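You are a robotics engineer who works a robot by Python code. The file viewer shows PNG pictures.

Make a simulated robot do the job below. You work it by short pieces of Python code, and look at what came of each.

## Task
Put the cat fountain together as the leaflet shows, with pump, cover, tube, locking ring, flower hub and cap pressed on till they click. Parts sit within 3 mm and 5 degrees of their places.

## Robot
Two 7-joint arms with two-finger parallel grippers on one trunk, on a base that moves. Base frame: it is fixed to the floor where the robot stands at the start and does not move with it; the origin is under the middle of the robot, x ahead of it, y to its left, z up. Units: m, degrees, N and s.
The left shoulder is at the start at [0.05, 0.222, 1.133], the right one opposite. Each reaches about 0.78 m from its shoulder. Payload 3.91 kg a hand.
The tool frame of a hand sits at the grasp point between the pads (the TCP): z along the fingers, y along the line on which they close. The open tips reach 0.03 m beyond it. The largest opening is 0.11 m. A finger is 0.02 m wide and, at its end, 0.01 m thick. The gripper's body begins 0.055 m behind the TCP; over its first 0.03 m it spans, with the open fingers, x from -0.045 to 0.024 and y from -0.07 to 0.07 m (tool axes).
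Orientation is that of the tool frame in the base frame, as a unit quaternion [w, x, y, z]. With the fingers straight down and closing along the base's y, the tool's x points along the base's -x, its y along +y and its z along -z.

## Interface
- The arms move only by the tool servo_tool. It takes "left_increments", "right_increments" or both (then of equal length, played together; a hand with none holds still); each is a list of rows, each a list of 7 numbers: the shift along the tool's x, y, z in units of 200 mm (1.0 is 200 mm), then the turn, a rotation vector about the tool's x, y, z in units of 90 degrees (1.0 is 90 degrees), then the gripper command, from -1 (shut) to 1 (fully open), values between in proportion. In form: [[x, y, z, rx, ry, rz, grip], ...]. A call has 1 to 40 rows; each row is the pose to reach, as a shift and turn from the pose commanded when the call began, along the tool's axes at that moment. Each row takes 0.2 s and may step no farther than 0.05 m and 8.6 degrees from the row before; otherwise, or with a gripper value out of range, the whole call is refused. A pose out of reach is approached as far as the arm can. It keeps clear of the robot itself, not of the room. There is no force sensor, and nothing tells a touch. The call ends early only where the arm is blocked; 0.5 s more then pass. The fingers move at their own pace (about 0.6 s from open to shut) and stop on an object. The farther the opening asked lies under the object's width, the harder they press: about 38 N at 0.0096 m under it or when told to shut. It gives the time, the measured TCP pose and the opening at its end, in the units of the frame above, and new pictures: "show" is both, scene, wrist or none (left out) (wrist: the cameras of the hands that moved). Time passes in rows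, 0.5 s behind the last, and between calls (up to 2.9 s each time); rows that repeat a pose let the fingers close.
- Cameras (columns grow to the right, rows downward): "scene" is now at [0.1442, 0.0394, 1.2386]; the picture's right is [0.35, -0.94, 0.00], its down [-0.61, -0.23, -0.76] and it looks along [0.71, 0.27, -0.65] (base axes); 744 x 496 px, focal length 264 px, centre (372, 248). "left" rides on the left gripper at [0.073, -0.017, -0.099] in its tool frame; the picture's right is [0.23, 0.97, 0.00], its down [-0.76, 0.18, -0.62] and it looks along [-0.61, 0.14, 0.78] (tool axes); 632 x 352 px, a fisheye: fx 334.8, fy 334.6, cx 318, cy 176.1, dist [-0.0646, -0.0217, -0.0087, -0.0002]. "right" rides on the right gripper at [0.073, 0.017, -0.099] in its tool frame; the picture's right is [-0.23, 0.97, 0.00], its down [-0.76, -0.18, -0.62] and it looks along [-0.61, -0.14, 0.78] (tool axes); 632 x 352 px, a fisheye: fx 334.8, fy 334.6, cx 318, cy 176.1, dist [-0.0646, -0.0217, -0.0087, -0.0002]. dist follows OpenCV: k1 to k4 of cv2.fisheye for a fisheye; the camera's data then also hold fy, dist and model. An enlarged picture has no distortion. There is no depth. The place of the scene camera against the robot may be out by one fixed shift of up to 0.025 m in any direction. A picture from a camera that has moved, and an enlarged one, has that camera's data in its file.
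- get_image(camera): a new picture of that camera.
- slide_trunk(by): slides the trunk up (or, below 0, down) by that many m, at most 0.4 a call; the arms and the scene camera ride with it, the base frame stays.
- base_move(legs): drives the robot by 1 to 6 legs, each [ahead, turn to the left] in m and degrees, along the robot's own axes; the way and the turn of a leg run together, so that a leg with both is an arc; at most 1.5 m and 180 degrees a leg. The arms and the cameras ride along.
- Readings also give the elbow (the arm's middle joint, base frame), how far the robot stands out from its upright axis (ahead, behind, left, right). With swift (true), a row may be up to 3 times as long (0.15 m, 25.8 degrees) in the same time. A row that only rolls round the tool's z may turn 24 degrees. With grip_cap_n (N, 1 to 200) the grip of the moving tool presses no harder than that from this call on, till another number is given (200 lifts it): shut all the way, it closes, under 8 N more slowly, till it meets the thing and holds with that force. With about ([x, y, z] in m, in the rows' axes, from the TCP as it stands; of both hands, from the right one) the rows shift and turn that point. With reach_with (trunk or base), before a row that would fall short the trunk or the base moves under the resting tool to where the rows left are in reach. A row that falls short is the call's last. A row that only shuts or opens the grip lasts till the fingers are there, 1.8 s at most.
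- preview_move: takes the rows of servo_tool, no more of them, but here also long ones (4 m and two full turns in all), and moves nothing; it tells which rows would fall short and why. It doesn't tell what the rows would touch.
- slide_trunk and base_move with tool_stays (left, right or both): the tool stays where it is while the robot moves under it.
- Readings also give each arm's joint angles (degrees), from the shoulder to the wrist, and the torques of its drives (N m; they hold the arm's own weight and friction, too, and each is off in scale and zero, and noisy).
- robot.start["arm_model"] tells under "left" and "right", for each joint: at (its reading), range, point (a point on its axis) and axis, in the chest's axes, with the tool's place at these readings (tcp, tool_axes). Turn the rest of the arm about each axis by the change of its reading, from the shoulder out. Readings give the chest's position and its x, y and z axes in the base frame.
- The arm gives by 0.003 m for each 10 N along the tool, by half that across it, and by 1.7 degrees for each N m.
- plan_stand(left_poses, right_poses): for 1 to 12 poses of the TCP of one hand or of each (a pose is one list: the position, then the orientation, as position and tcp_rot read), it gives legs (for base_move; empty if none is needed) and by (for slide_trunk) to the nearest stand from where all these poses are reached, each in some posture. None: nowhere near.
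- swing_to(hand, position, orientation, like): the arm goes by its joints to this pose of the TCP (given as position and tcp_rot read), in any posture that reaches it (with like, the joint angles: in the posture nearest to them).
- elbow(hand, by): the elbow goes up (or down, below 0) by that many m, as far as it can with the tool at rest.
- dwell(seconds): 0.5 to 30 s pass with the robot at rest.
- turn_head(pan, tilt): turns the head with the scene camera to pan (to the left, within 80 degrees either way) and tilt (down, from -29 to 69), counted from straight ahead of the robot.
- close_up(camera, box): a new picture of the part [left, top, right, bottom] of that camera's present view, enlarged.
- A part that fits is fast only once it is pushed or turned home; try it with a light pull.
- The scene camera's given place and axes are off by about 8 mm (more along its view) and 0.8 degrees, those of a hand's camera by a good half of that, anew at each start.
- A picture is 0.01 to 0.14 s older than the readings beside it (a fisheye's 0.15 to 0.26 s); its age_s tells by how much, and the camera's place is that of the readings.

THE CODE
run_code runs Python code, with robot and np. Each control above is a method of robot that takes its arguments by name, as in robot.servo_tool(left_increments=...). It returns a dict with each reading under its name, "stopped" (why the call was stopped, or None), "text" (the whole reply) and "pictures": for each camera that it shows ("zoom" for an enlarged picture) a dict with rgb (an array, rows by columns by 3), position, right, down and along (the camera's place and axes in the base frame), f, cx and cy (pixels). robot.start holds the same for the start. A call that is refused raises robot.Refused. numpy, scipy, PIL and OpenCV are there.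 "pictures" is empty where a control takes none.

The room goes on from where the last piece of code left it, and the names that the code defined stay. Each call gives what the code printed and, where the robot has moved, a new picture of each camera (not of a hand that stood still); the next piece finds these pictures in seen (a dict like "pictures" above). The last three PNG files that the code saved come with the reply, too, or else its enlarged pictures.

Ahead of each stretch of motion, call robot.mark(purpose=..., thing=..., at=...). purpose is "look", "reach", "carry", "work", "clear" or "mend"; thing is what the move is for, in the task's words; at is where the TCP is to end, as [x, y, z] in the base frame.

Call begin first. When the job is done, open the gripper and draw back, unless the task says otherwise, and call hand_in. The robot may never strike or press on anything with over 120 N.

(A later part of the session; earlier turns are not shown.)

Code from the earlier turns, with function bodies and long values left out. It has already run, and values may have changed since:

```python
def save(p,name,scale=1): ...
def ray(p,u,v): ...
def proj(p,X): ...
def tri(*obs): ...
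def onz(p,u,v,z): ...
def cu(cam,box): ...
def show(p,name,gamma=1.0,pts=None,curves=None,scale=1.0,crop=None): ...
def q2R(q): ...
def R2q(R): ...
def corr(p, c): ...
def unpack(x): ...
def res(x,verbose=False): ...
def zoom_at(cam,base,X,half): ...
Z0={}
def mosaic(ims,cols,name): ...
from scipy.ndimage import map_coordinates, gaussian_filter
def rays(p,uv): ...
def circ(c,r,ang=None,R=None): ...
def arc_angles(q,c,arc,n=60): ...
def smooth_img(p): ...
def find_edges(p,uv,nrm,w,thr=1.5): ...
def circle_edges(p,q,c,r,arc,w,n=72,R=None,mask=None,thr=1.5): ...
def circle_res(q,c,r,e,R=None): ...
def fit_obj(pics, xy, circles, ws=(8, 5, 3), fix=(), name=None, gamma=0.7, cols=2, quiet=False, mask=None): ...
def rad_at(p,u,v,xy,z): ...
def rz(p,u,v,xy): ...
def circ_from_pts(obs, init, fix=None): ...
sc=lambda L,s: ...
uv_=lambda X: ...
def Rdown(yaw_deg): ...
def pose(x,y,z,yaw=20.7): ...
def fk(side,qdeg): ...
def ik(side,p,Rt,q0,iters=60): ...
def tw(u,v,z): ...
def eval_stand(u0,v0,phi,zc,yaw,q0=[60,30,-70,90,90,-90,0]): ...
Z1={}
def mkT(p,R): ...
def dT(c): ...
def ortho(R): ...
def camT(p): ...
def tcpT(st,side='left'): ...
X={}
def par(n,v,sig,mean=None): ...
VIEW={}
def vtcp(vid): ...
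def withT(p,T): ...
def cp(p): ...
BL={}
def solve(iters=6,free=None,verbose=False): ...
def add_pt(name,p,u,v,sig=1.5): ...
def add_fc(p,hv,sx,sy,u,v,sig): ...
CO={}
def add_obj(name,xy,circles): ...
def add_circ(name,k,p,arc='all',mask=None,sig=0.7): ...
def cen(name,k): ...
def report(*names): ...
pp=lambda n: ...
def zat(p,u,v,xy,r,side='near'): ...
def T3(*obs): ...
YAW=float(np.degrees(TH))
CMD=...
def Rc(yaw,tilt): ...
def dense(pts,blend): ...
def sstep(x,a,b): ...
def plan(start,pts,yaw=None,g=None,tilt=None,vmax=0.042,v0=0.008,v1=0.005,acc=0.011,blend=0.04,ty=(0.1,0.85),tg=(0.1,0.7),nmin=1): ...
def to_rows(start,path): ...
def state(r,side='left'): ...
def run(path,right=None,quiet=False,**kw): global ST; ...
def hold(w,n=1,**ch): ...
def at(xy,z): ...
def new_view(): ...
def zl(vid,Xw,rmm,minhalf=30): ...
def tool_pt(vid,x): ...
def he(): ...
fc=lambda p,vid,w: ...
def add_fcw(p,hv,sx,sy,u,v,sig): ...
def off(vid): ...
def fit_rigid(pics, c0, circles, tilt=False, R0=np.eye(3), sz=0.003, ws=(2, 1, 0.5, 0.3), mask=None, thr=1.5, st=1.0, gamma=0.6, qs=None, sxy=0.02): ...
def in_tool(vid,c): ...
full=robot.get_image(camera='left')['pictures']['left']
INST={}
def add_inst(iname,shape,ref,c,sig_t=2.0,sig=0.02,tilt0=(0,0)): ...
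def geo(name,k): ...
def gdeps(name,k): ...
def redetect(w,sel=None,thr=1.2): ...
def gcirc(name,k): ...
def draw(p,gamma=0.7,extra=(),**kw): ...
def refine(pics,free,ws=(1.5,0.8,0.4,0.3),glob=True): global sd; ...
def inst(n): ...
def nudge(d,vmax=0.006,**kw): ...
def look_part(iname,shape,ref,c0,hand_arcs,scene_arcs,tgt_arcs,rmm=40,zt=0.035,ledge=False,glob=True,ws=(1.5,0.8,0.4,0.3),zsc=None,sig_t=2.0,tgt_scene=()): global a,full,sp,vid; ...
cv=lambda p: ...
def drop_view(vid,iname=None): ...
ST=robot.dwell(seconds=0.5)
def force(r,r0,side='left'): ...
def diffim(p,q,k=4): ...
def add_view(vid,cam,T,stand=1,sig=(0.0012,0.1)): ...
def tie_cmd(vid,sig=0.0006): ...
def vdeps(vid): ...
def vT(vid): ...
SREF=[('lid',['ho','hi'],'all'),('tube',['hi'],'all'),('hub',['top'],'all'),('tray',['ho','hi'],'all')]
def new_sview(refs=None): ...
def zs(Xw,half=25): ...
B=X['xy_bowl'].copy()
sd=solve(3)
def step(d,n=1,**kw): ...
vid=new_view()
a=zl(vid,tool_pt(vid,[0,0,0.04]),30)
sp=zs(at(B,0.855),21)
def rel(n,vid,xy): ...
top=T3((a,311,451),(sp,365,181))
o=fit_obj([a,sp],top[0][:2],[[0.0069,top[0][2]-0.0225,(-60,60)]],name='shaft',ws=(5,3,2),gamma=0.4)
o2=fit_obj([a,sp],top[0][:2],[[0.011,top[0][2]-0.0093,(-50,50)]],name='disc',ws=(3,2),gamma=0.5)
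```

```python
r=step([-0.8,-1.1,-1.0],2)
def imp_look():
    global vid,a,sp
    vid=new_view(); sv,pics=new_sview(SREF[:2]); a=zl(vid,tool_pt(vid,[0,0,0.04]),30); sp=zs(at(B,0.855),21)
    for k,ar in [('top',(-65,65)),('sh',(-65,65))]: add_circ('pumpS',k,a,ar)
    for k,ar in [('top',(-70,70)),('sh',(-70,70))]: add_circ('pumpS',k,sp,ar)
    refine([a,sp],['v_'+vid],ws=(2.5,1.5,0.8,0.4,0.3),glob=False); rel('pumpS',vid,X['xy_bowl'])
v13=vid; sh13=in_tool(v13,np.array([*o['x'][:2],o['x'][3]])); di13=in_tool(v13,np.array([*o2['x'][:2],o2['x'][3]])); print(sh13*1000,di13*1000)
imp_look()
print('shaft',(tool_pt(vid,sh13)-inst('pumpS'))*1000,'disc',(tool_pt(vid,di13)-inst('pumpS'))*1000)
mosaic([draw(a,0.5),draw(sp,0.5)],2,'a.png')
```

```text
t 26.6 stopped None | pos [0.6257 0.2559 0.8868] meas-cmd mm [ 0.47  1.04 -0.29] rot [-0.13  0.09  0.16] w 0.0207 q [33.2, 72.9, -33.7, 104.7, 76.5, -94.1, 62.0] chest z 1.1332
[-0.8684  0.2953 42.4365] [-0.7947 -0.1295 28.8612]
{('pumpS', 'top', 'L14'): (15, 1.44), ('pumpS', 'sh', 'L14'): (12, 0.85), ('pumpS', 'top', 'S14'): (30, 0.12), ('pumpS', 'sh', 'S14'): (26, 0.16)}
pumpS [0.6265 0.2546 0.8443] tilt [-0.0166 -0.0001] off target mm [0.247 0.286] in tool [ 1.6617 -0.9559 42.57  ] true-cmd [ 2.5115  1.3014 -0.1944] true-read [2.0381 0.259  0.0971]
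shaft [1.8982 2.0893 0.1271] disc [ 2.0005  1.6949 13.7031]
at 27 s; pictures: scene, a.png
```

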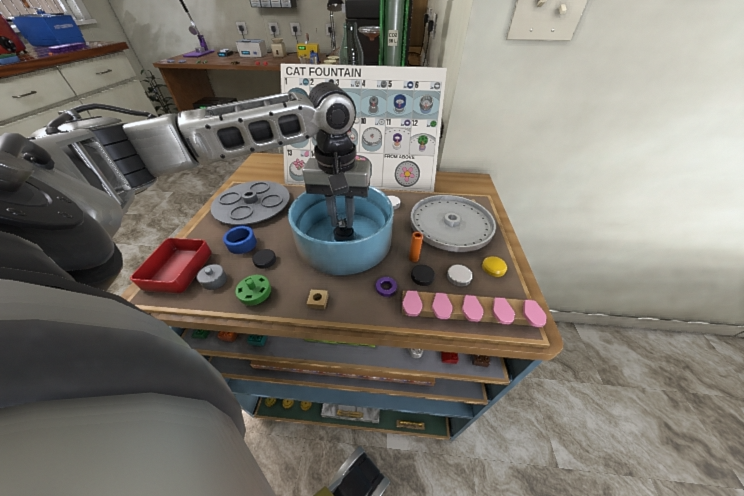

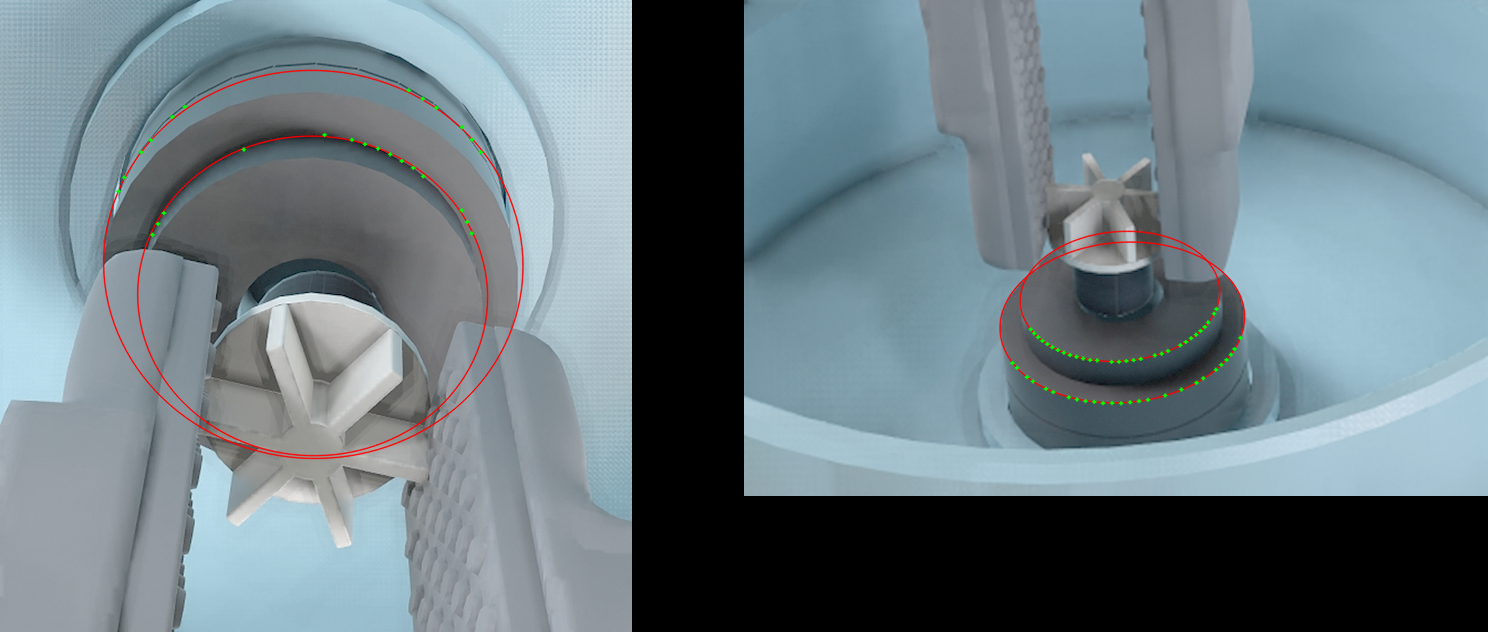

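```python
def grad_img(p):
    if '_g' not in p:
        im=gaussian_filter(np.sqrt(p['rgb'].astype(np.float32)/255)*255,(1.3,1.3,0)); p['_g']=(np.gradient(im,axis=1),np.gradient(im,axis=0))
    return p['_g']
def coarse(keys,move,rng=(2.5,2.5,1.5),stp=(0.2,0.2,0.5),sig=1.5):
    # shift of the model (mm, base axes) that best lays the circles on edges; move: 'view' or an instance / object name
    G=np.stack(np.meshgrid(*[np.arange(-r,r+1e-6,s) for r,s in zip(rng,stp)],indexing='ij'),-1).reshape(-1,3)/1000; score=np.zeros(len(G)); N=0
    for key in keys:
        o=CO[key]; p=o['p']; q=cp(p); c,r,R=geo(key[0],key[1]); ang=arc_angles(q,c,o['arc'],48); P3=circ(c,r,ang,R)
        uv=proj(q,P3); t=proj(q,circ(c,r,ang+1e-3,R))-uv; t/=np.linalg.norm(t,axis=1,keepdims=True)
        UV=proj(q,(P3[None]+G[:,None]).reshape(-1,3)).reshape(len(G),-1,2); gx,gy=grad_img(p); H,W=gx.shape[:2]
        iu=np.clip(np.round(UV[...,0]).astype(int),0,W-1); iv=np.clip(np.round(UV[...,1]).astype(int),0,H-1)
        gn=np.linalg.norm(gx[iv,iu]*t[None,:,1,None]-gy[iv,iu]*t[None,:,0,None],axis=2)
        score+=np.tanh(gn/3).sum(1); N+=len(ang)
    score=score/N-0.01*((G*1000/sig)**2).sum(1); b=G[np.argmax(score)]
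    if move.startswith('L'):
        X['v_'+move][:3]-=VIEW[move]['T'][:3,:3].T@b
    elif move in INST: X['i_'+move][:3]+=b
    else: X['xy_'+move]+=b[:2]
    return np.round(b*1000,2),round(float(score.max()),2)
def keys_of(p,name=None): return [k for k in CO if CO[k]['p'] is p and (name is None or k[0]==name)]
X['v_'+vid][:]=0; add_circ('pumpS','hole',a,(-45,45))
print(coarse(keys_of(a),vid))
refine([a,sp],['v_'+vid],ws=(0.5,0.4,0.3),glob=False); rel('pumpS',vid,X['xy_bowl'])
print('shaft',(tool_pt(vid,sh13)-inst('pumpS'))*1000,'disc',(tool_pt(vid,di13)-inst('pumpS'))*1000)
mosaic([draw(a,0.5),draw(sp,0.5)],2,'a.png')
```

```text
(array([-0.3,  0.5,  0.5]), 0.97)
{('pumpS', 'top', 'L14'): (27, 0.27), ('pumpS', 'sh', 'L14'): (32, 0.2), ('pumpS', 'top', 'S14'): (30, 0.12), ('pumpS', 'sh', 'S14'): (26, 0.16), ('pumpS', 'hole', 'L14'): (22, 0.13)}
pumpS [0.6265 0.2546 0.8443] tilt [-0.0166 -0.0001] off target mm [0.247 0.286] in tool [-0.636  -0.7384 43.0578] true-cmd [0.463  0.2612 0.2981] true-read [-0.0104 -0.7812  0.5896]
shaft [-0.1605  1.0483  0.6194] disc [-0.055   0.6542 14.1954]
at 27 s; pictures: a.png
```

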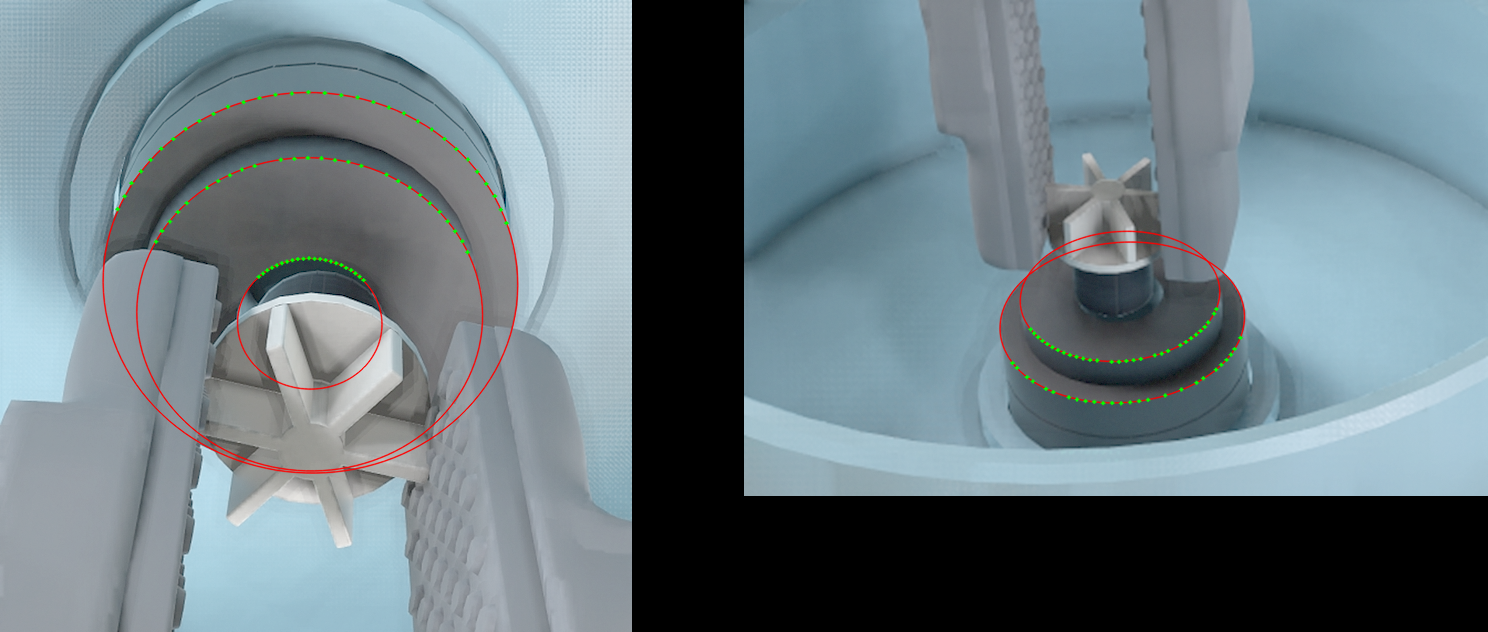

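```python
p0=CMD['left']['p']+[0.0001,-0.0009,0]
path=[dict(CMD['left'],p=p0-[0,0,d/1000]) for d in (0,1.5,4.5,8.5,12,12)]
r0=ST; r=run(path); print(force(r,r0))
vid=new_view(); sv,pics=new_sview(SREF[:2]); a=zl(vid,tool_pt(vid,[0,0,0.04]),30); sp=zs(at(B,0.855),21)
for k,ar in [('top',(-55,55)),('sh',(-55,55))]: add_circ('pumpS',k,a,ar)
print(coarse(keys_of(a),vid)); refine([a],['v_'+vid],ws=(0.5,0.4,0.3),glob=False)
print('disc',(tool_pt(vid,di13)-inst('pumpS'))*1000,off(vid)*1000)
mosaic([draw(a,0.5),draw(sp,0.5)],2,'a.png')
```

```text
t 28.1 stopped None | pos [0.6266 0.2546 0.8743] meas-cmd mm [ 1.27  0.64 -0.79] rot [-0.13  0.09  0.16] w 0.0207 q [32.0, 72.3, -34.4, 104.2, 75.4, -92.5, 61.9] chest z 1.1332
[ 0.3 -0.1 -0.5]
(array([0.7, 0.3, 0. ]), 0.93)
{('pumpS', 'top', 'L15'): (22, 0.23), ('pumpS', 'sh', 'L15'): (26, 0.3)}
disc [ 0.016  -0.3465  1.5106] [ 0.4449  0.1707 -0.3864]
at 28 s; pictures: scene, left, a.png
```

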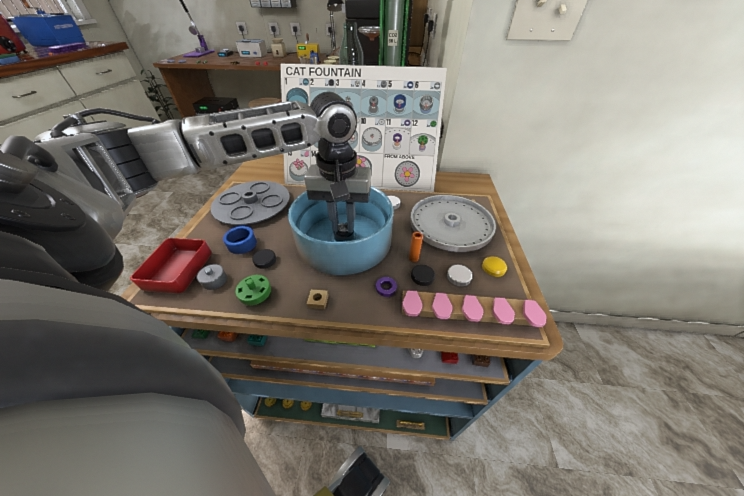

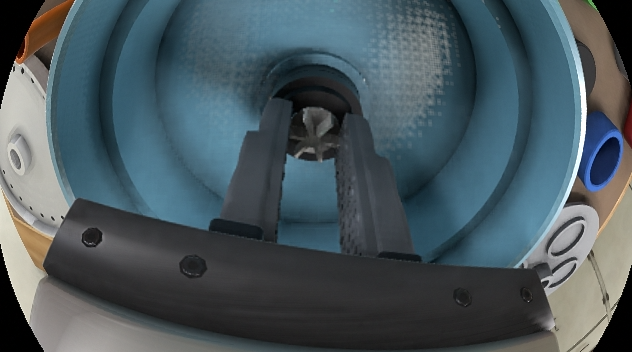

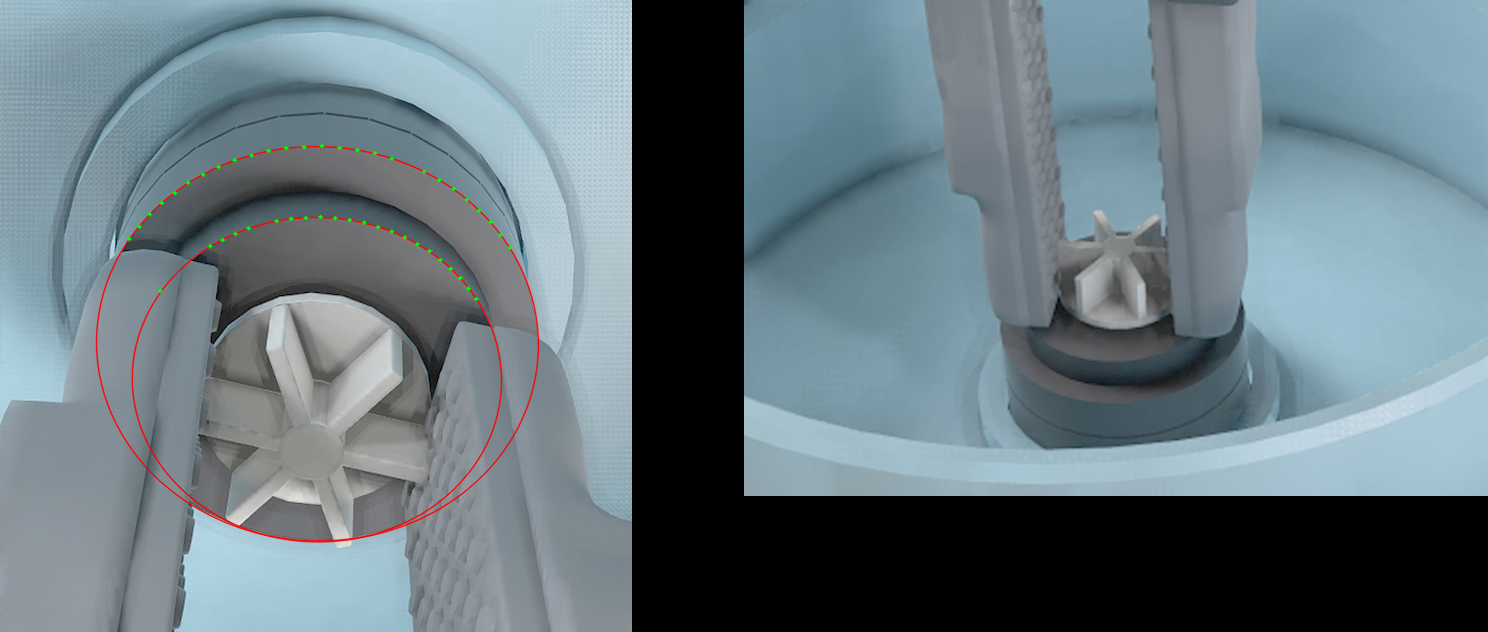

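```python
oc=fit_obj(Z0['cover']+[Z1['cover']['scene']],pp('cover')[:2],[[0.022,0.8313,'all'],[0.0059,0.8412,'far'],[0.022,0.8105,(-60,60)]],name='cover',ws=(6,4,3))
cxy=oc['x'][:2]
print('red wall',uv_(onz(cp(Z0['cover'][1]),506,300,0.846)),uv_(onz(cp(Z0['cover'][1]),540,300,0.846)),uv_(cxy))
robot.mark(purpose='clear',thing='impeller',at=[0.626,0.255,0.945])
r=run(hold(CMD['left'],1,g=0.034),quiet=True,grip_cap_n=200)
robot.mark(purpose='reach',thing='cover',at=[float(cxy[0]),float(cxy[1]),0.8445])
path=plan(CMD['left'],[at(B,0.95),at(cxy,0.95),at(cxy,0.8445)],yaw=YAW-60,g=0.058,blend=[0.04,0.05],tg=(0.25,0.7),ty=(0.15,0.72),v1=0.004)
path+=hold(path[-1],1,g=0.0)
r=run(path)
vid=new_view(); sv,pics=new_sview(SREF[:2]); a=zl(vid,tool_pt(vid,[0,0,0.02]),32); sp=zs(at(B,0.845),21)
mosaic([show(a,None,0.8),show(sp,None,0.6,pts=proj(cp(sp),inst('pumpS')+[0,0,0.0095]))],2,'a.png')
```

```text
cover xy [0.4206 0.4168] (r 21.90 z 831.4) (r 5.85 z 841.3) (r 21.89 z 810.5) med res 0.22
red wall [0.5345 0.2707] [0.5353 0.2765] [0.5431 0.2358]
t 33.3 stopped None | pos [0.4213 0.4161 0.843 ] meas-cmd mm [ 0.68 -0.68 -1.5 ] rot [-0.18  0.18  0.09] w 0.0426 q [42.2, 123.6, -89.0, 123.6, 90.7, -43.1, -22.0] chest z 1.1332
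at 33 s; pictures: scene, left, a.png
```

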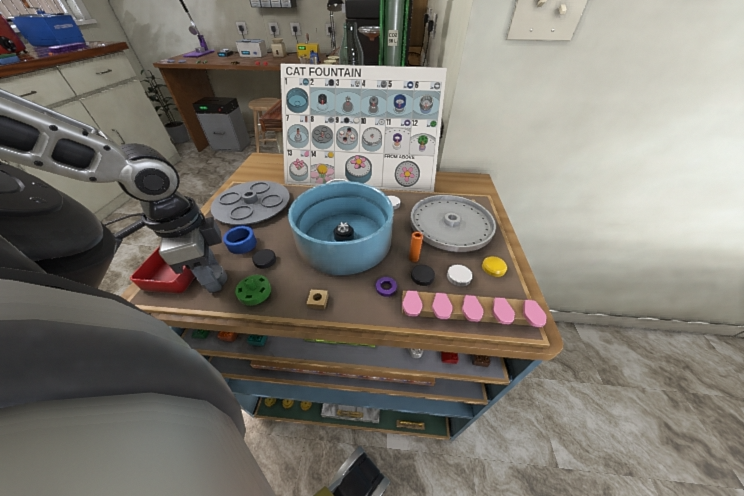

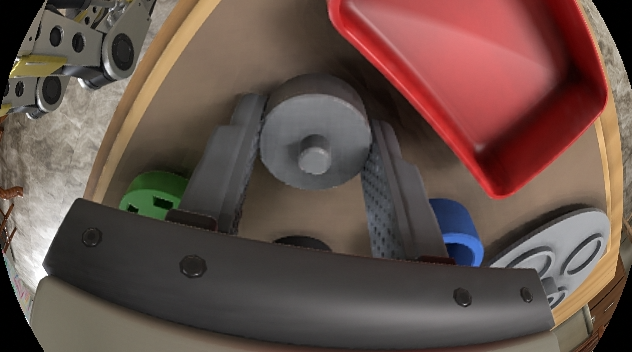

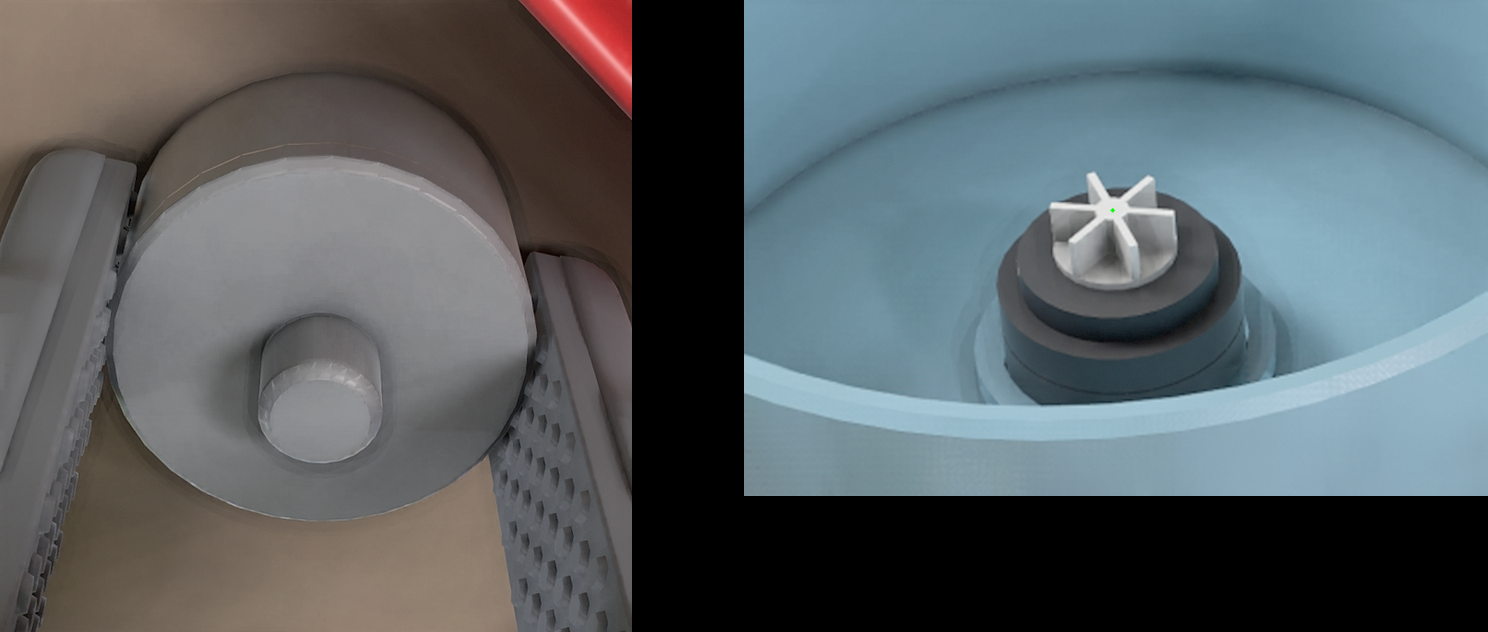

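```python
add_obj('cover',cxy,dict(rim=(0.0219,0.8314),bot=(0.0219,0.8105),nr=(0.00595,0.8411)))
for p in Z0['cover']+[Z1['cover']['scene']]:
    add_circ('cover','rim',p,'near' if p['cam']=='scene' else 'all'); add_circ('cover','bot',p,(-60,60))
add_circ('cover','nr',Z0['cover'][1],[(80,130),(230,280)])
for w in (0.5,0.4): redetect(w,lambda k,o:k[0]=='cover'); solve(3,free=['xy_cover','cover.rim','cover.bot','cover.nr'])
add_inst('covG','cover','rim',tool_pt(vid,[0,0,0.012]))
CH=[('rim',[(-70,70),(115,245)]),('bot',(-55,55)),('nr',[(75,125),(235,285)])]
for k,ar in CH: add_circ('covG',k,a,ar)
print(coarse(keys_of(a),'covG',rng=(2.5,1.5,2)))
refine([a],['i_covG'],ws=(0.4,0.3),glob=False); report('cover'); rel('covG',vid,cxy); inh=in_tool(vid,inst('covG')); aG=a
Hc=X['cover.rim'][1]-X['cover.bot'][1]
PB=inst('pumpS')
tgt=at(PB,PB[2]+0.0035+Hc)-Rdown(YAW)@inh-X['cmdoff']
robot.mark(purpose='carry',thing='cover',at=[float(tgt[0]),float(tgt[1]),float(tgt[2]-0.0095)])
path=plan(CMD['left'],[at(CMD['left']['p'],0.96),at(tgt,0.96),tgt],yaw=YAW,blend=[0.045,0.045],ty=(0.25,0.8),v1=0.003); path+=hold(path[-1],1)
r=run(path)
def look(iname,shape,ref,inh,hand,scene,tgts,rmm=36,zt=0.03,refs=None,ledge=True,glob=False,sig_t=1.5,tscene=(),shalf=21,sdz=-0.012,extra=()):
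    global vid,a,sp,full,sd
    vid=new_view(); sv,pics=new_sview(refs); a=zl(vid,tool_pt(vid,[0,0,zt]),rmm); sp=zs(tool_pt(vid,inh)+[0,0,sdz],shalf); ps=[a,sp]
    for n,k,ar in tgts: add_circ(n,k,a,ar)
    keys=keys_of(a)
    if ledge:
        full=robot.get_image(camera='left')['pictures']['left']; full.update(cam='left',vid=vid); ps.append(full)
        add_circ('bowl','le',full,[(45,110),(-110,-45)],sig=0.5); keys+=keys_of(full)
    print('coarse view',coarse(keys,vid))
    add_inst(iname,shape,ref,tool_pt(vid,inh),sig_t)
    for k,ar in hand: add_circ(iname,k,a,ar)
    print('coarse part',coarse(keys_of(a,iname),iname,rng=(0.6,0.6,0.6),stp=(0.1,0.1,0.2),sig=0.5))
    refine(ps,['v_'+vid,'i_'+iname],ws=(0.4,0.3),glob=False)
    print('hand only',(inst(iname)[:2]-PB[:2])*1000,inst(iname)[2])
    for k,ar in scene: add_circ(iname,k,sp,ar)
    for n,k,ar in tscene: add_circ(n,k,sp,ar)
    refine(ps,['v_'+vid,'i_'+iname,'v_'+sv],ws=(0.6,0.4,0.3),glob=glob)
    rel(iname,vid,PB)
    mosaic([draw(a,0.55),draw(sp,0.55)],2,'a.png')
CS=[('rim',(-60,60)),('bot',(-50,50))]
look('covA','cover','rim',inh,CH,CS,[('pumpS','sh',(-55,55)),('bowl','si',(-55,55))],refs=SREF[:2],tscene=[('pumpS','sh',(-60,60))])
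```

```text
(array([-1.5,  1.1,  0.5]), 0.93)
{('covG', 'rim', 'L16'): (59, 0.39), ('covG', 'bot', 'L16'): (18, 0.33), ('covG', 'nr', 'L16'): (21, 0.68)}
cover [0.4206 0.4168] rim(r 21.86 z 831.3) bot(r 21.90 z 810.5) nr(r 5.93 z 840.8)
covG [0.4194 0.4173 0.8319] tilt [-0.4267  0.2994] off target mm [-1.1952  0.548 ] in tool [ 2.2282 -0.1617 11.1182] true-cmd [ 0.6818 -0.6826 -1.5   ] true-read [0. 0. 0.]
t 37.0 stopped None | pos [0.629  0.2578 0.8801] meas-cmd mm [0.37 1.76 0.38] rot [ 0.13 -0.09 -0.4 ] w 0.0426 q [28.6, 70.3, -28.0, 103.7, 73.5, -96.0, 60.3] chest z 1.1331
coarse view (array([ 0.1, -0.3,  0.5]), 0.96)
coarse part (array([0.1, 0.1, 0. ]), 0.95)
{('pumpS', 'sh', 'L17'): (22, 0.37), ('bowl', 'si', 'L17'): (11, 0.63), ('bowl', 'le', 'L17'): (28, 0.19), ('covA', 'rim', 'L17'): (48, 0.41), ('covA', 'bot', 'L17'): (22, 0.25), ('covA', 'nr', 'L17'): (22, 0.49)}
hand only [0.1127 2.309 ] 0.8694637687650342
{('pumpS', 'sh', 'L17'): (19, 0.3), ('bowl', 'si', 'L17'): (11, 0.77), ('bowl', 'le', 'L17'): (25, 0.33), ('covA', 'rim', 'L17'): (49, 0.43), ('covA', 'bot', 'L17'): (23, 0.23), ('covA', 'nr', 'L17'): (21, 0.41), ('covA', 'rim', 'S17'): (12, 0.36), ('covA', 'bot', 'S17'): (4, 0.19), ('pumpS', 'sh', 'S17'): (21, 0.09)}
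covA [0.6265 0.2569 0.8696] tilt [-0.3744  0.136 ] off target mm [0.0536 2.3204] in tool [ 2.2788 -0.1818 10.9823] true-cmd [-0.0203  1.8234  0.8741] true-read [-0.395   0.0598  0.4893]
at 37 s; pictures: scene, left, a.png
```

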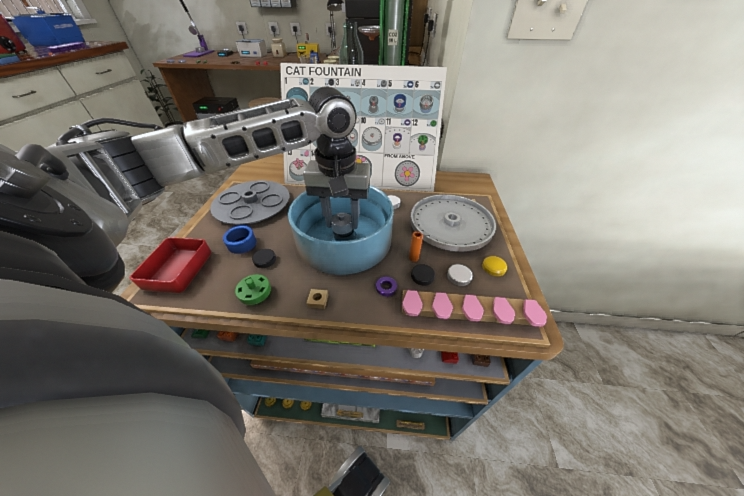

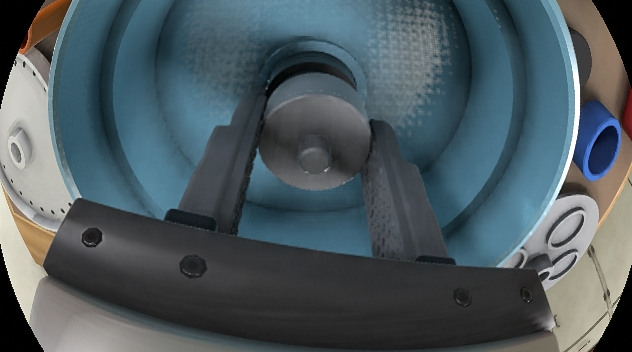

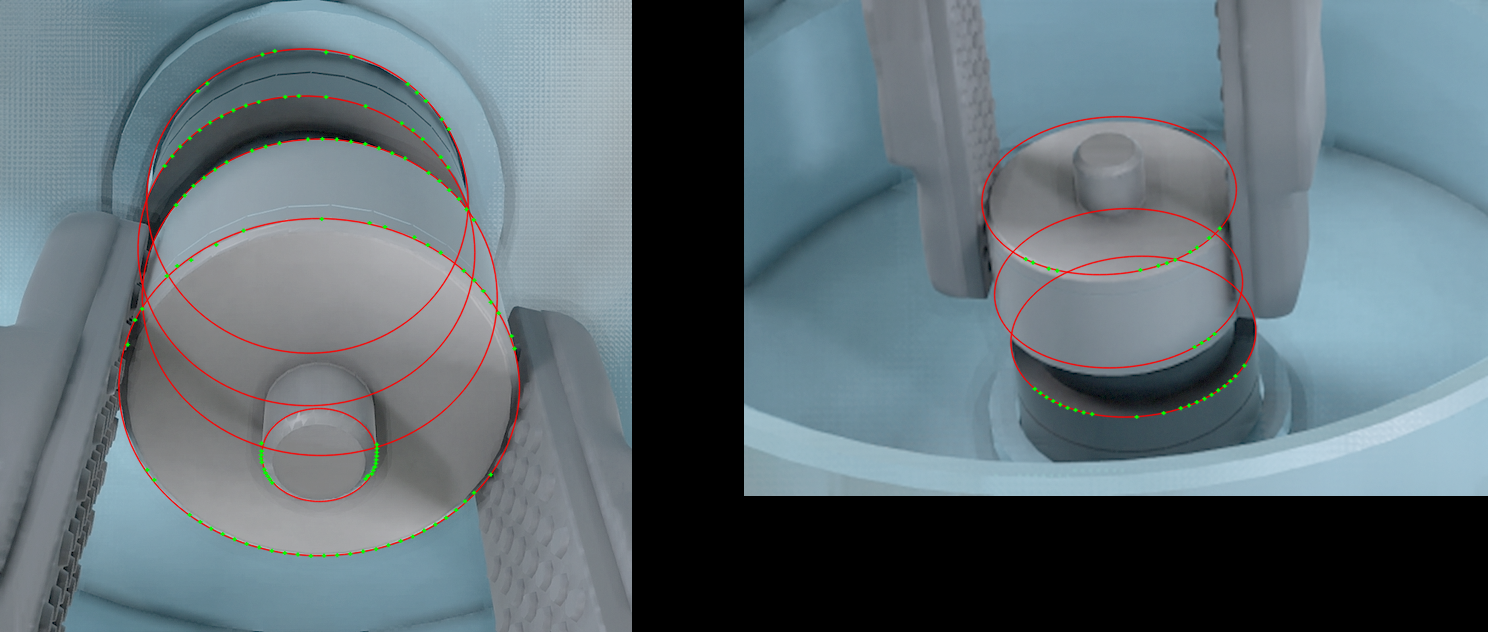

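```python
drop_view(vid,'covA')
ST=robot.dwell(seconds=0.5); state(ST)
look('covA','cover','rim',inh,CH,CS,[('pumpS','sh',(-55,55))],refs=SREF[:2],tscene=[('pumpS','sh',(-60,60))])
```

```text
t 37.5 stopped None | pos [0.629  0.2576 0.8804] meas-cmd mm [0.37 1.56 0.68] rot [ 0.    0.   -0.29] w 0.0426 q [28.6, 70.3, -28.0, 103.8, 73.5, -96.0, 60.3] chest z 1.1331
coarse view (array([0.3, 0.1, 0.5]), 0.96)
coarse part (array([ 0.2,  0.2, -0.2]), 0.94)
{('pumpS', 'sh', 'L18'): (24, 0.24), ('bowl', 'le', 'L18'): (28, 0.41), ('covA', 'rim', 'L18'): (47, 0.37), ('covA', 'bot', 'L18'): (24, 0.24), ('covA', 'nr', 'L18'): (20, 0.39)}
hand only [0.1563 2.1352] 0.8687599316192438
{('pumpS', 'sh', 'L18'): (23, 0.16), ('bowl', 'le', 'L18'): (25, 0.44), ('covA', 'rim', 'L18'): (46, 0.55), ('covA', 'bot', 'L18'): (22, 0.2), ('covA', 'nr', 'L18'): (20, 0.95), ('covA', 'rim', 'S18'): (21, 0.21), ('covA', 'bot', 'S18'): (16, 0.59), ('pumpS', 'sh', 'S18'): (23, 0.29)}
covA [0.6268 0.2567 0.8681] tilt [-0.0846  0.1891] off target mm [0.3165 2.1509] in tool [ 2.2077 -0.1949 11.2874] true-cmd [ 0.1829  1.6509 -0.3447] true-read [-0.1919  0.0873 -1.0295]
at 38 s; pictures: scene, a.png
```

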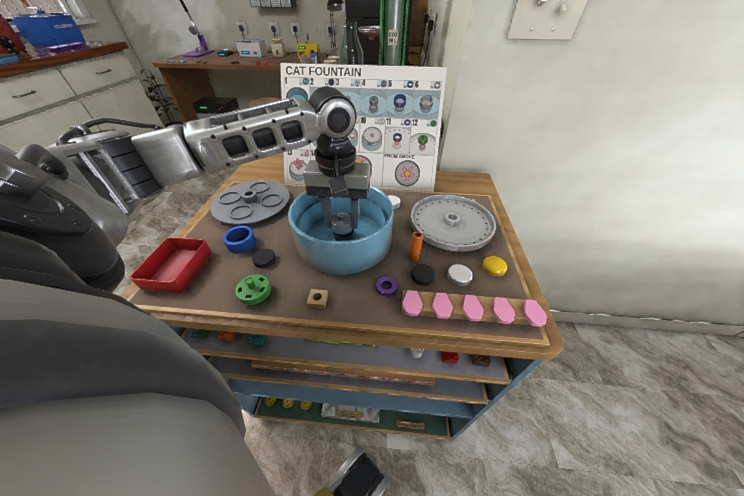

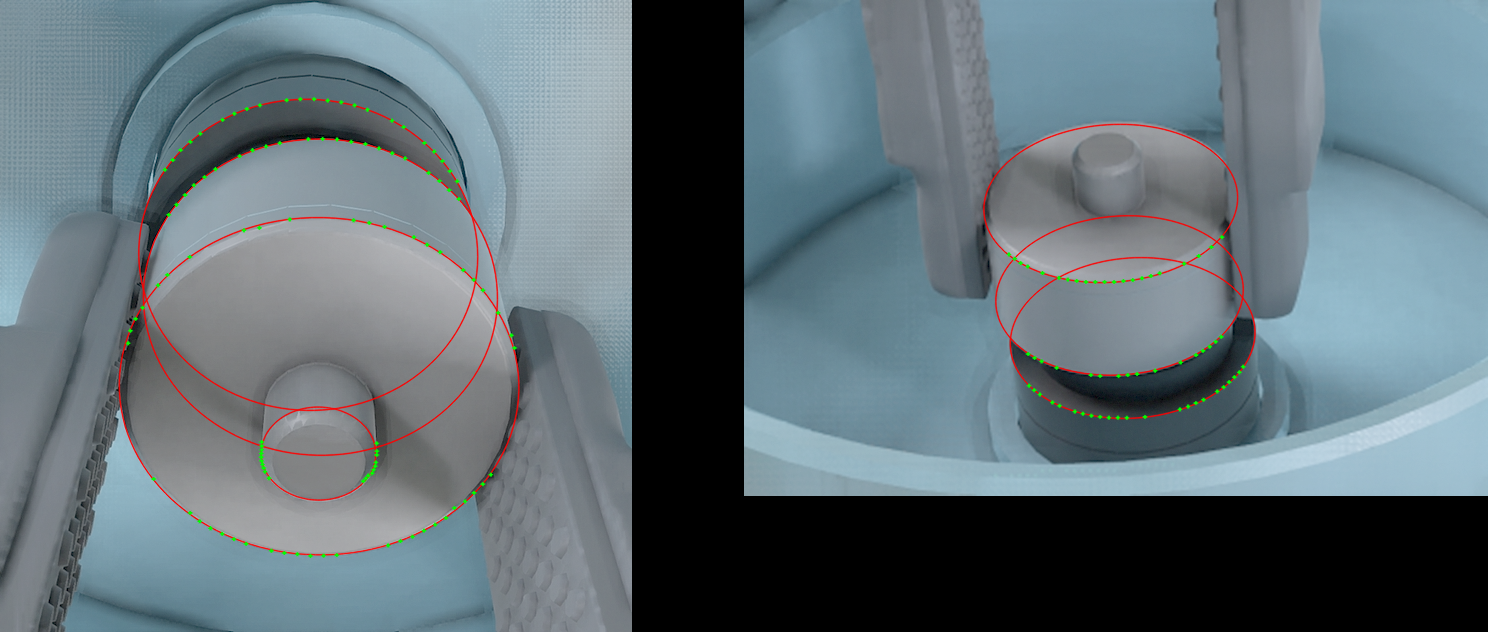

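```python
inh=in_tool(vid,inst('covA'))
r=step([-0.25,-1.6,-2.0],3)
look('covB','cover','rim',inh,CH,CS,[('pumpS','sh',(-50,50))],refs=SREF[:2],tscene=[('pumpS','sh',(-60,60))])
```

```text
t 38.4 stopped None | pos [0.6284 0.2561 0.8785] meas-cmd mm [0.02 1.66 0.78] rot [ 0.27 -0.18 -0.29] w 0.0426 q [29.0, 69.8, -28.3, 103.6, 73.1, -96.2, 60.4] chest z 1.1331
coarse view (array([-1.3,  0.5,  0. ]), 0.97)
coarse part (array([-0. ,  0.1,  0.2]), 0.95)
{('pumpS', 'sh', 'L19'): (25, 0.23), ('bowl', 'le', 'L19'): (24, 0.22), ('covB', 'rim', 'L19'): (52, 0.34), ('covB', 'bot', 'L19'): (27, 0.26), ('covB', 'nr', 'L19'): (21, 0.53)}
hand only [1.069 0.013] 0.8679420449354055
{('pumpS', 'sh', 'L19'): (20, 0.2), ('bowl', 'le', 'L19'): (24, 0.6), ('covB', 'rim', 'L19'): (52, 0.39), ('covB', 'bot', 'L19'): (25, 0.19), ('covB', 'nr', 'L19'): (19, 0.76), ('covB', 'rim', 'S19'): (19, 0.11), ('covB', 'bot', 'S19'): (4, 1.7), ('pumpS', 'sh', 'S19'): (23, 0.36)}
covB [0.6277 0.2546 0.8674] tilt [ 0.2288 -0.167 ] off target mm [1.1724 0.042 ] in tool [ 2.2383 -0.2071 11.2262] true-cmd [1.2643 1.1107 0.9629] true-read [ 1.2396 -0.5529  0.1781]
at 38 s; pictures: scene, a.png
```

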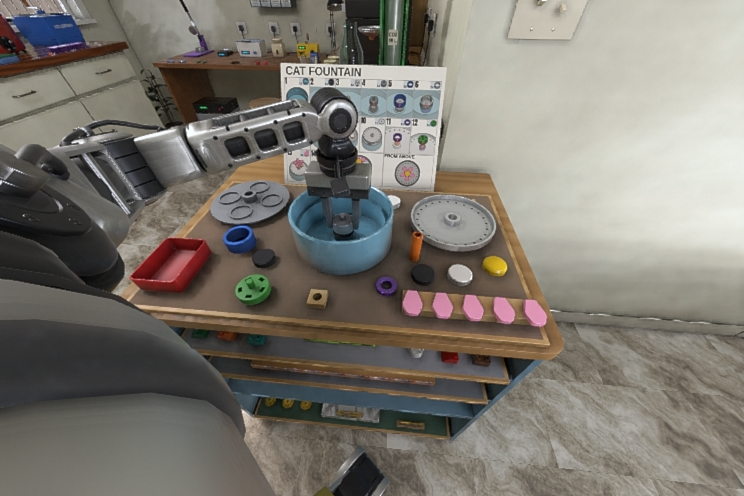

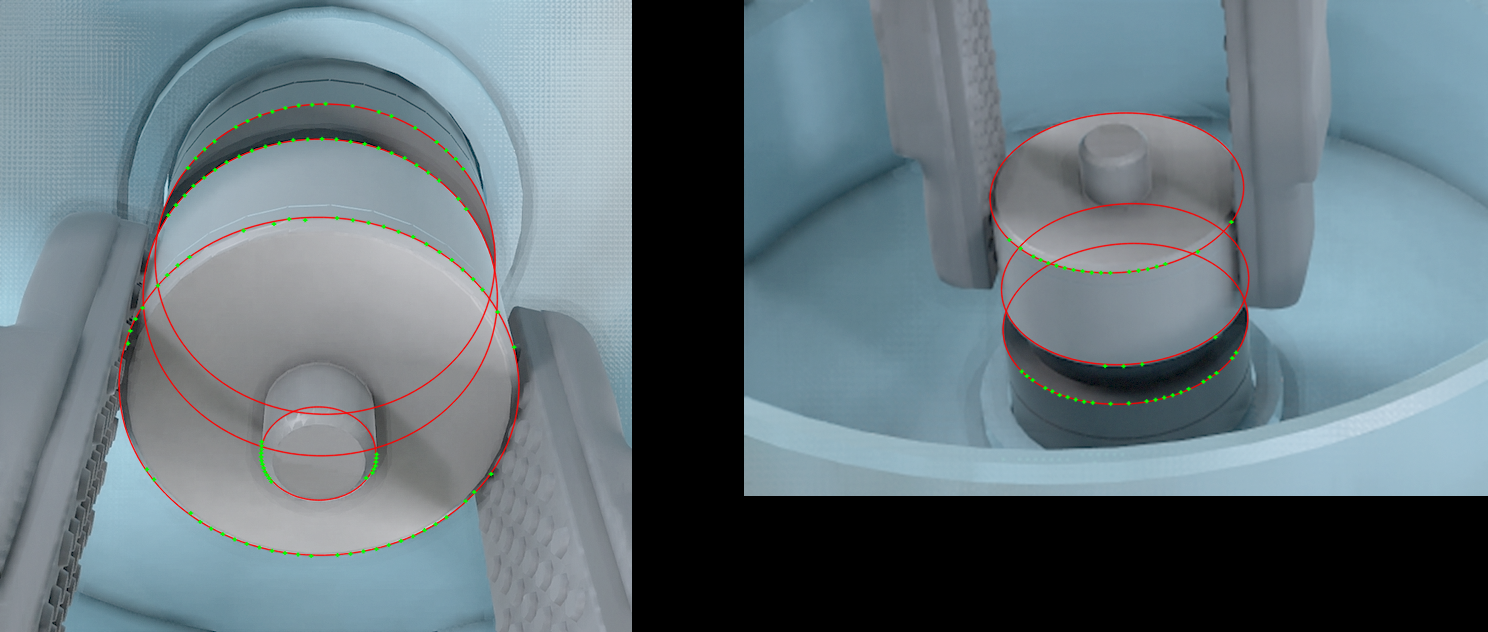

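```python
r0=ST
p0=CMD['left']['p']+[-0.0005,0.0002,0]
r=run([dict(CMD['left'],p=p0-[0,0,d/1000]) for d in (1.5,3.5,6,6,6)]); print(force(r,r0))
look('covC','cover','rim',inh,CH,CS,[('bowl','si',(-50,50))],refs=SREF[:2],tscene=[])
```

```text
t 39.5 stopped None | pos [0.6279 0.2541 0.8726] meas-cmd mm [ 0.02 -0.54  0.88] rot [ 0.25 -0.07 -0.29] w 0.0426 q [28.2, 69.6, -28.5, 103.5, 72.7, -95.3, 60.4] chest z 1.1331
[-0.   0.1 -0.6]
coarse view (array([-0.7, -1.3,  0. ]), 0.97)
coarse part (array([-0. ,  0.1,  0.2]), 0.95)
{('bowl', 'si', 'L20'): (10, 0.44), ('bowl', 'le', 'L20'): (28, 0.19), ('covC', 'rim', 'L20'): (46, 0.31), ('covC', 'bot', 'L20'): (25, 0.28), ('covC', 'nr', 'L20'): (20, 0.61)}
hand only [-0.0721 -0.1656] 0.8613277432818114
{('bowl', 'si', 'L20'): (16, 0.19), ('bowl', 'le', 'L20'): (24, 0.2), ('covC', 'rim', 'L20'): (47, 0.57), ('covC', 'bot', 'L20'): (26, 0.26), ('covC', 'nr', 'L20'): (22, 0.77), ('covC', 'rim', 'S20'): (22, 0.38), ('covC', 'bot', 'S20'): (20, 0.46)}
covC [0.6265 0.254  0.8609] tilt [0.0366 0.1455] off target mm [ 0.0389 -0.5255] in tool [ 2.2127 -0.1836 11.1868] true-cmd [0.6448 0.3239 0.3445] true-read [ 0.62    0.8603 -0.5403]
at 40 s; pictures: scene, left, a.png
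```

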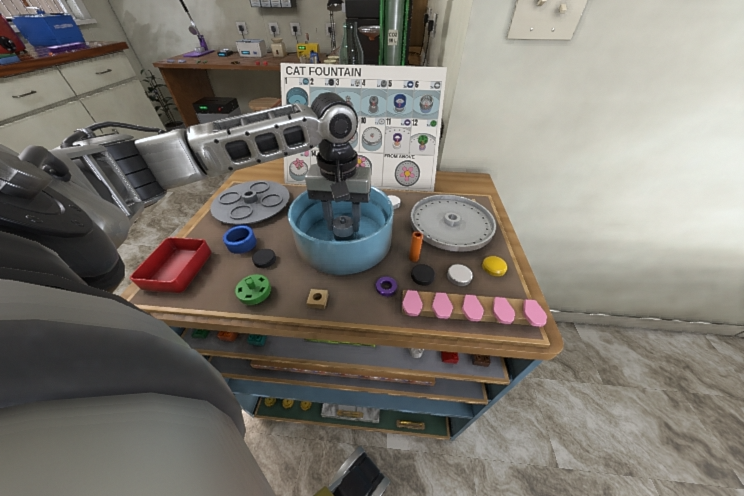

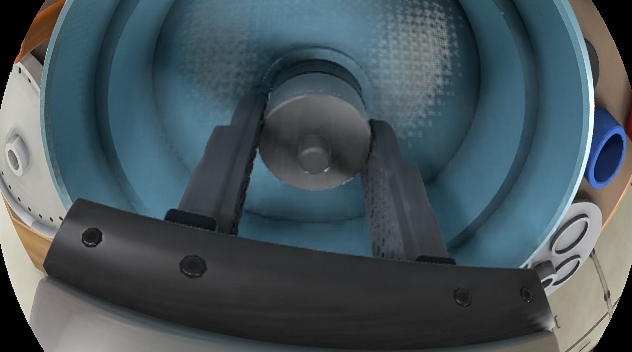

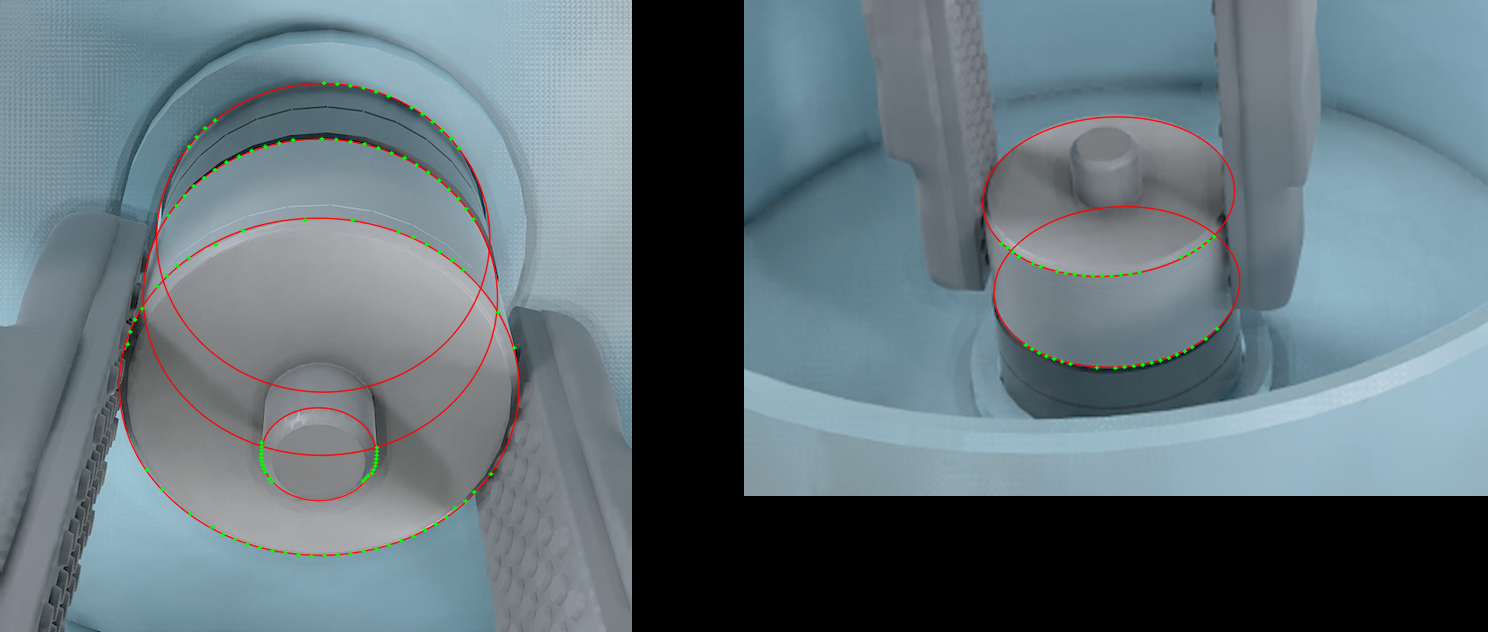

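```python
def press_pull(gap,over=7.5,pull=4.0,dxy=(0,0)):
    global r
    r0=ST; w=dict(CMD['left']); p0=w['p']+[dxy[0]/1000,dxy[1]/1000,0]; tot=gap+over
    ds=list(np.linspace(0,tot,int(np.ceil(tot/3.2))+1)[1:])+[tot]
    r=run([dict(w,p=p0-[0,0,d/1000]) for d in ds]); print('press',force(r,r0)); rp=r
    up=over+pull
    r=run([dict(w,p=p0-[0,0,(tot-d)/1000]) for d in (up*0.4,up*0.75,up,up,up)]); print('pull',force(r,r0),'rose mm',(r['left_position'][2]-rp['left_position'][2])*1000)
robot.mark(purpose='work',thing='cover',at=[0.6285,0.2545,0.870])
press_pull(1.8,dxy=(0,0.2))
look('covD','cover','rim',inh,CH,CS,[('bowl','si',(-50,50))],refs=SREF[:2],tscene=[])
```

```text
t 40.4 stopped None | pos [0.6278 0.2552 0.8711] meas-cmd mm [-0.08  0.36  8.68] rot [ 0.13 -0.09 -0.29] w 0.0426 q [28.0, 69.5, -28.5, 103.1, 72.6, -95.0, 60.1] chest z 1.1333
press [  5.3  -0.3 -15.8]
t 41.5 stopped None | pos [0.6279 0.2551 0.8711] meas-cmd mm [ 0.02  0.26 -2.82] rot [ 0.11  0.02 -0.29] w 0.0426 q [28.1, 69.6, -28.5, 103.5, 72.7, -95.3, 60.4] chest z 1.1322
pull [ 2.3 -0.8  8.1] rose mm 0.0
coarse view (array([-0.3, -0.7,  0. ]), 0.98)
coarse part (array([-0. ,  0.1,  0. ]), 0.95)
{('bowl', 'si', 'L21'): (12, 0.48), ('bowl', 'le', 'L21'): (27, 0.11), ('covD', 'rim', 'L21'): (48, 0.29), ('covD', 'bot', 'L21'): (25, 0.32), ('covD', 'nr', 'L21'): (20, 0.71)}
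hand only [-0.4686  0.021 ] 0.8601180290135887
{('bowl', 'si', 'L21'): (17, 0.2), ('bowl', 'le', 'L21'): (28, 0.28), ('covD', 'rim', 'L21'): (51, 0.41), ('covD', 'bot', 'L21'): (27, 0.33), ('covD', 'nr', 'L21'): (21, 0.63), ('covD', 'rim', 'S21'): (18, 0.22), ('covD', 'bot', 'S21'): (14, 0.32)}
covD [0.6261 0.2543 0.8598] tilt [-0.0709  0.2606] off target mm [-0.3509 -0.302 ] in tool [ 2.1843 -0.1799 11.1333] true-cmd [ 0.2512  0.3579 -2.9408] true-read [ 0.2264  0.0942 -0.1255]
at 42 s; pictures: scene, a.png
```

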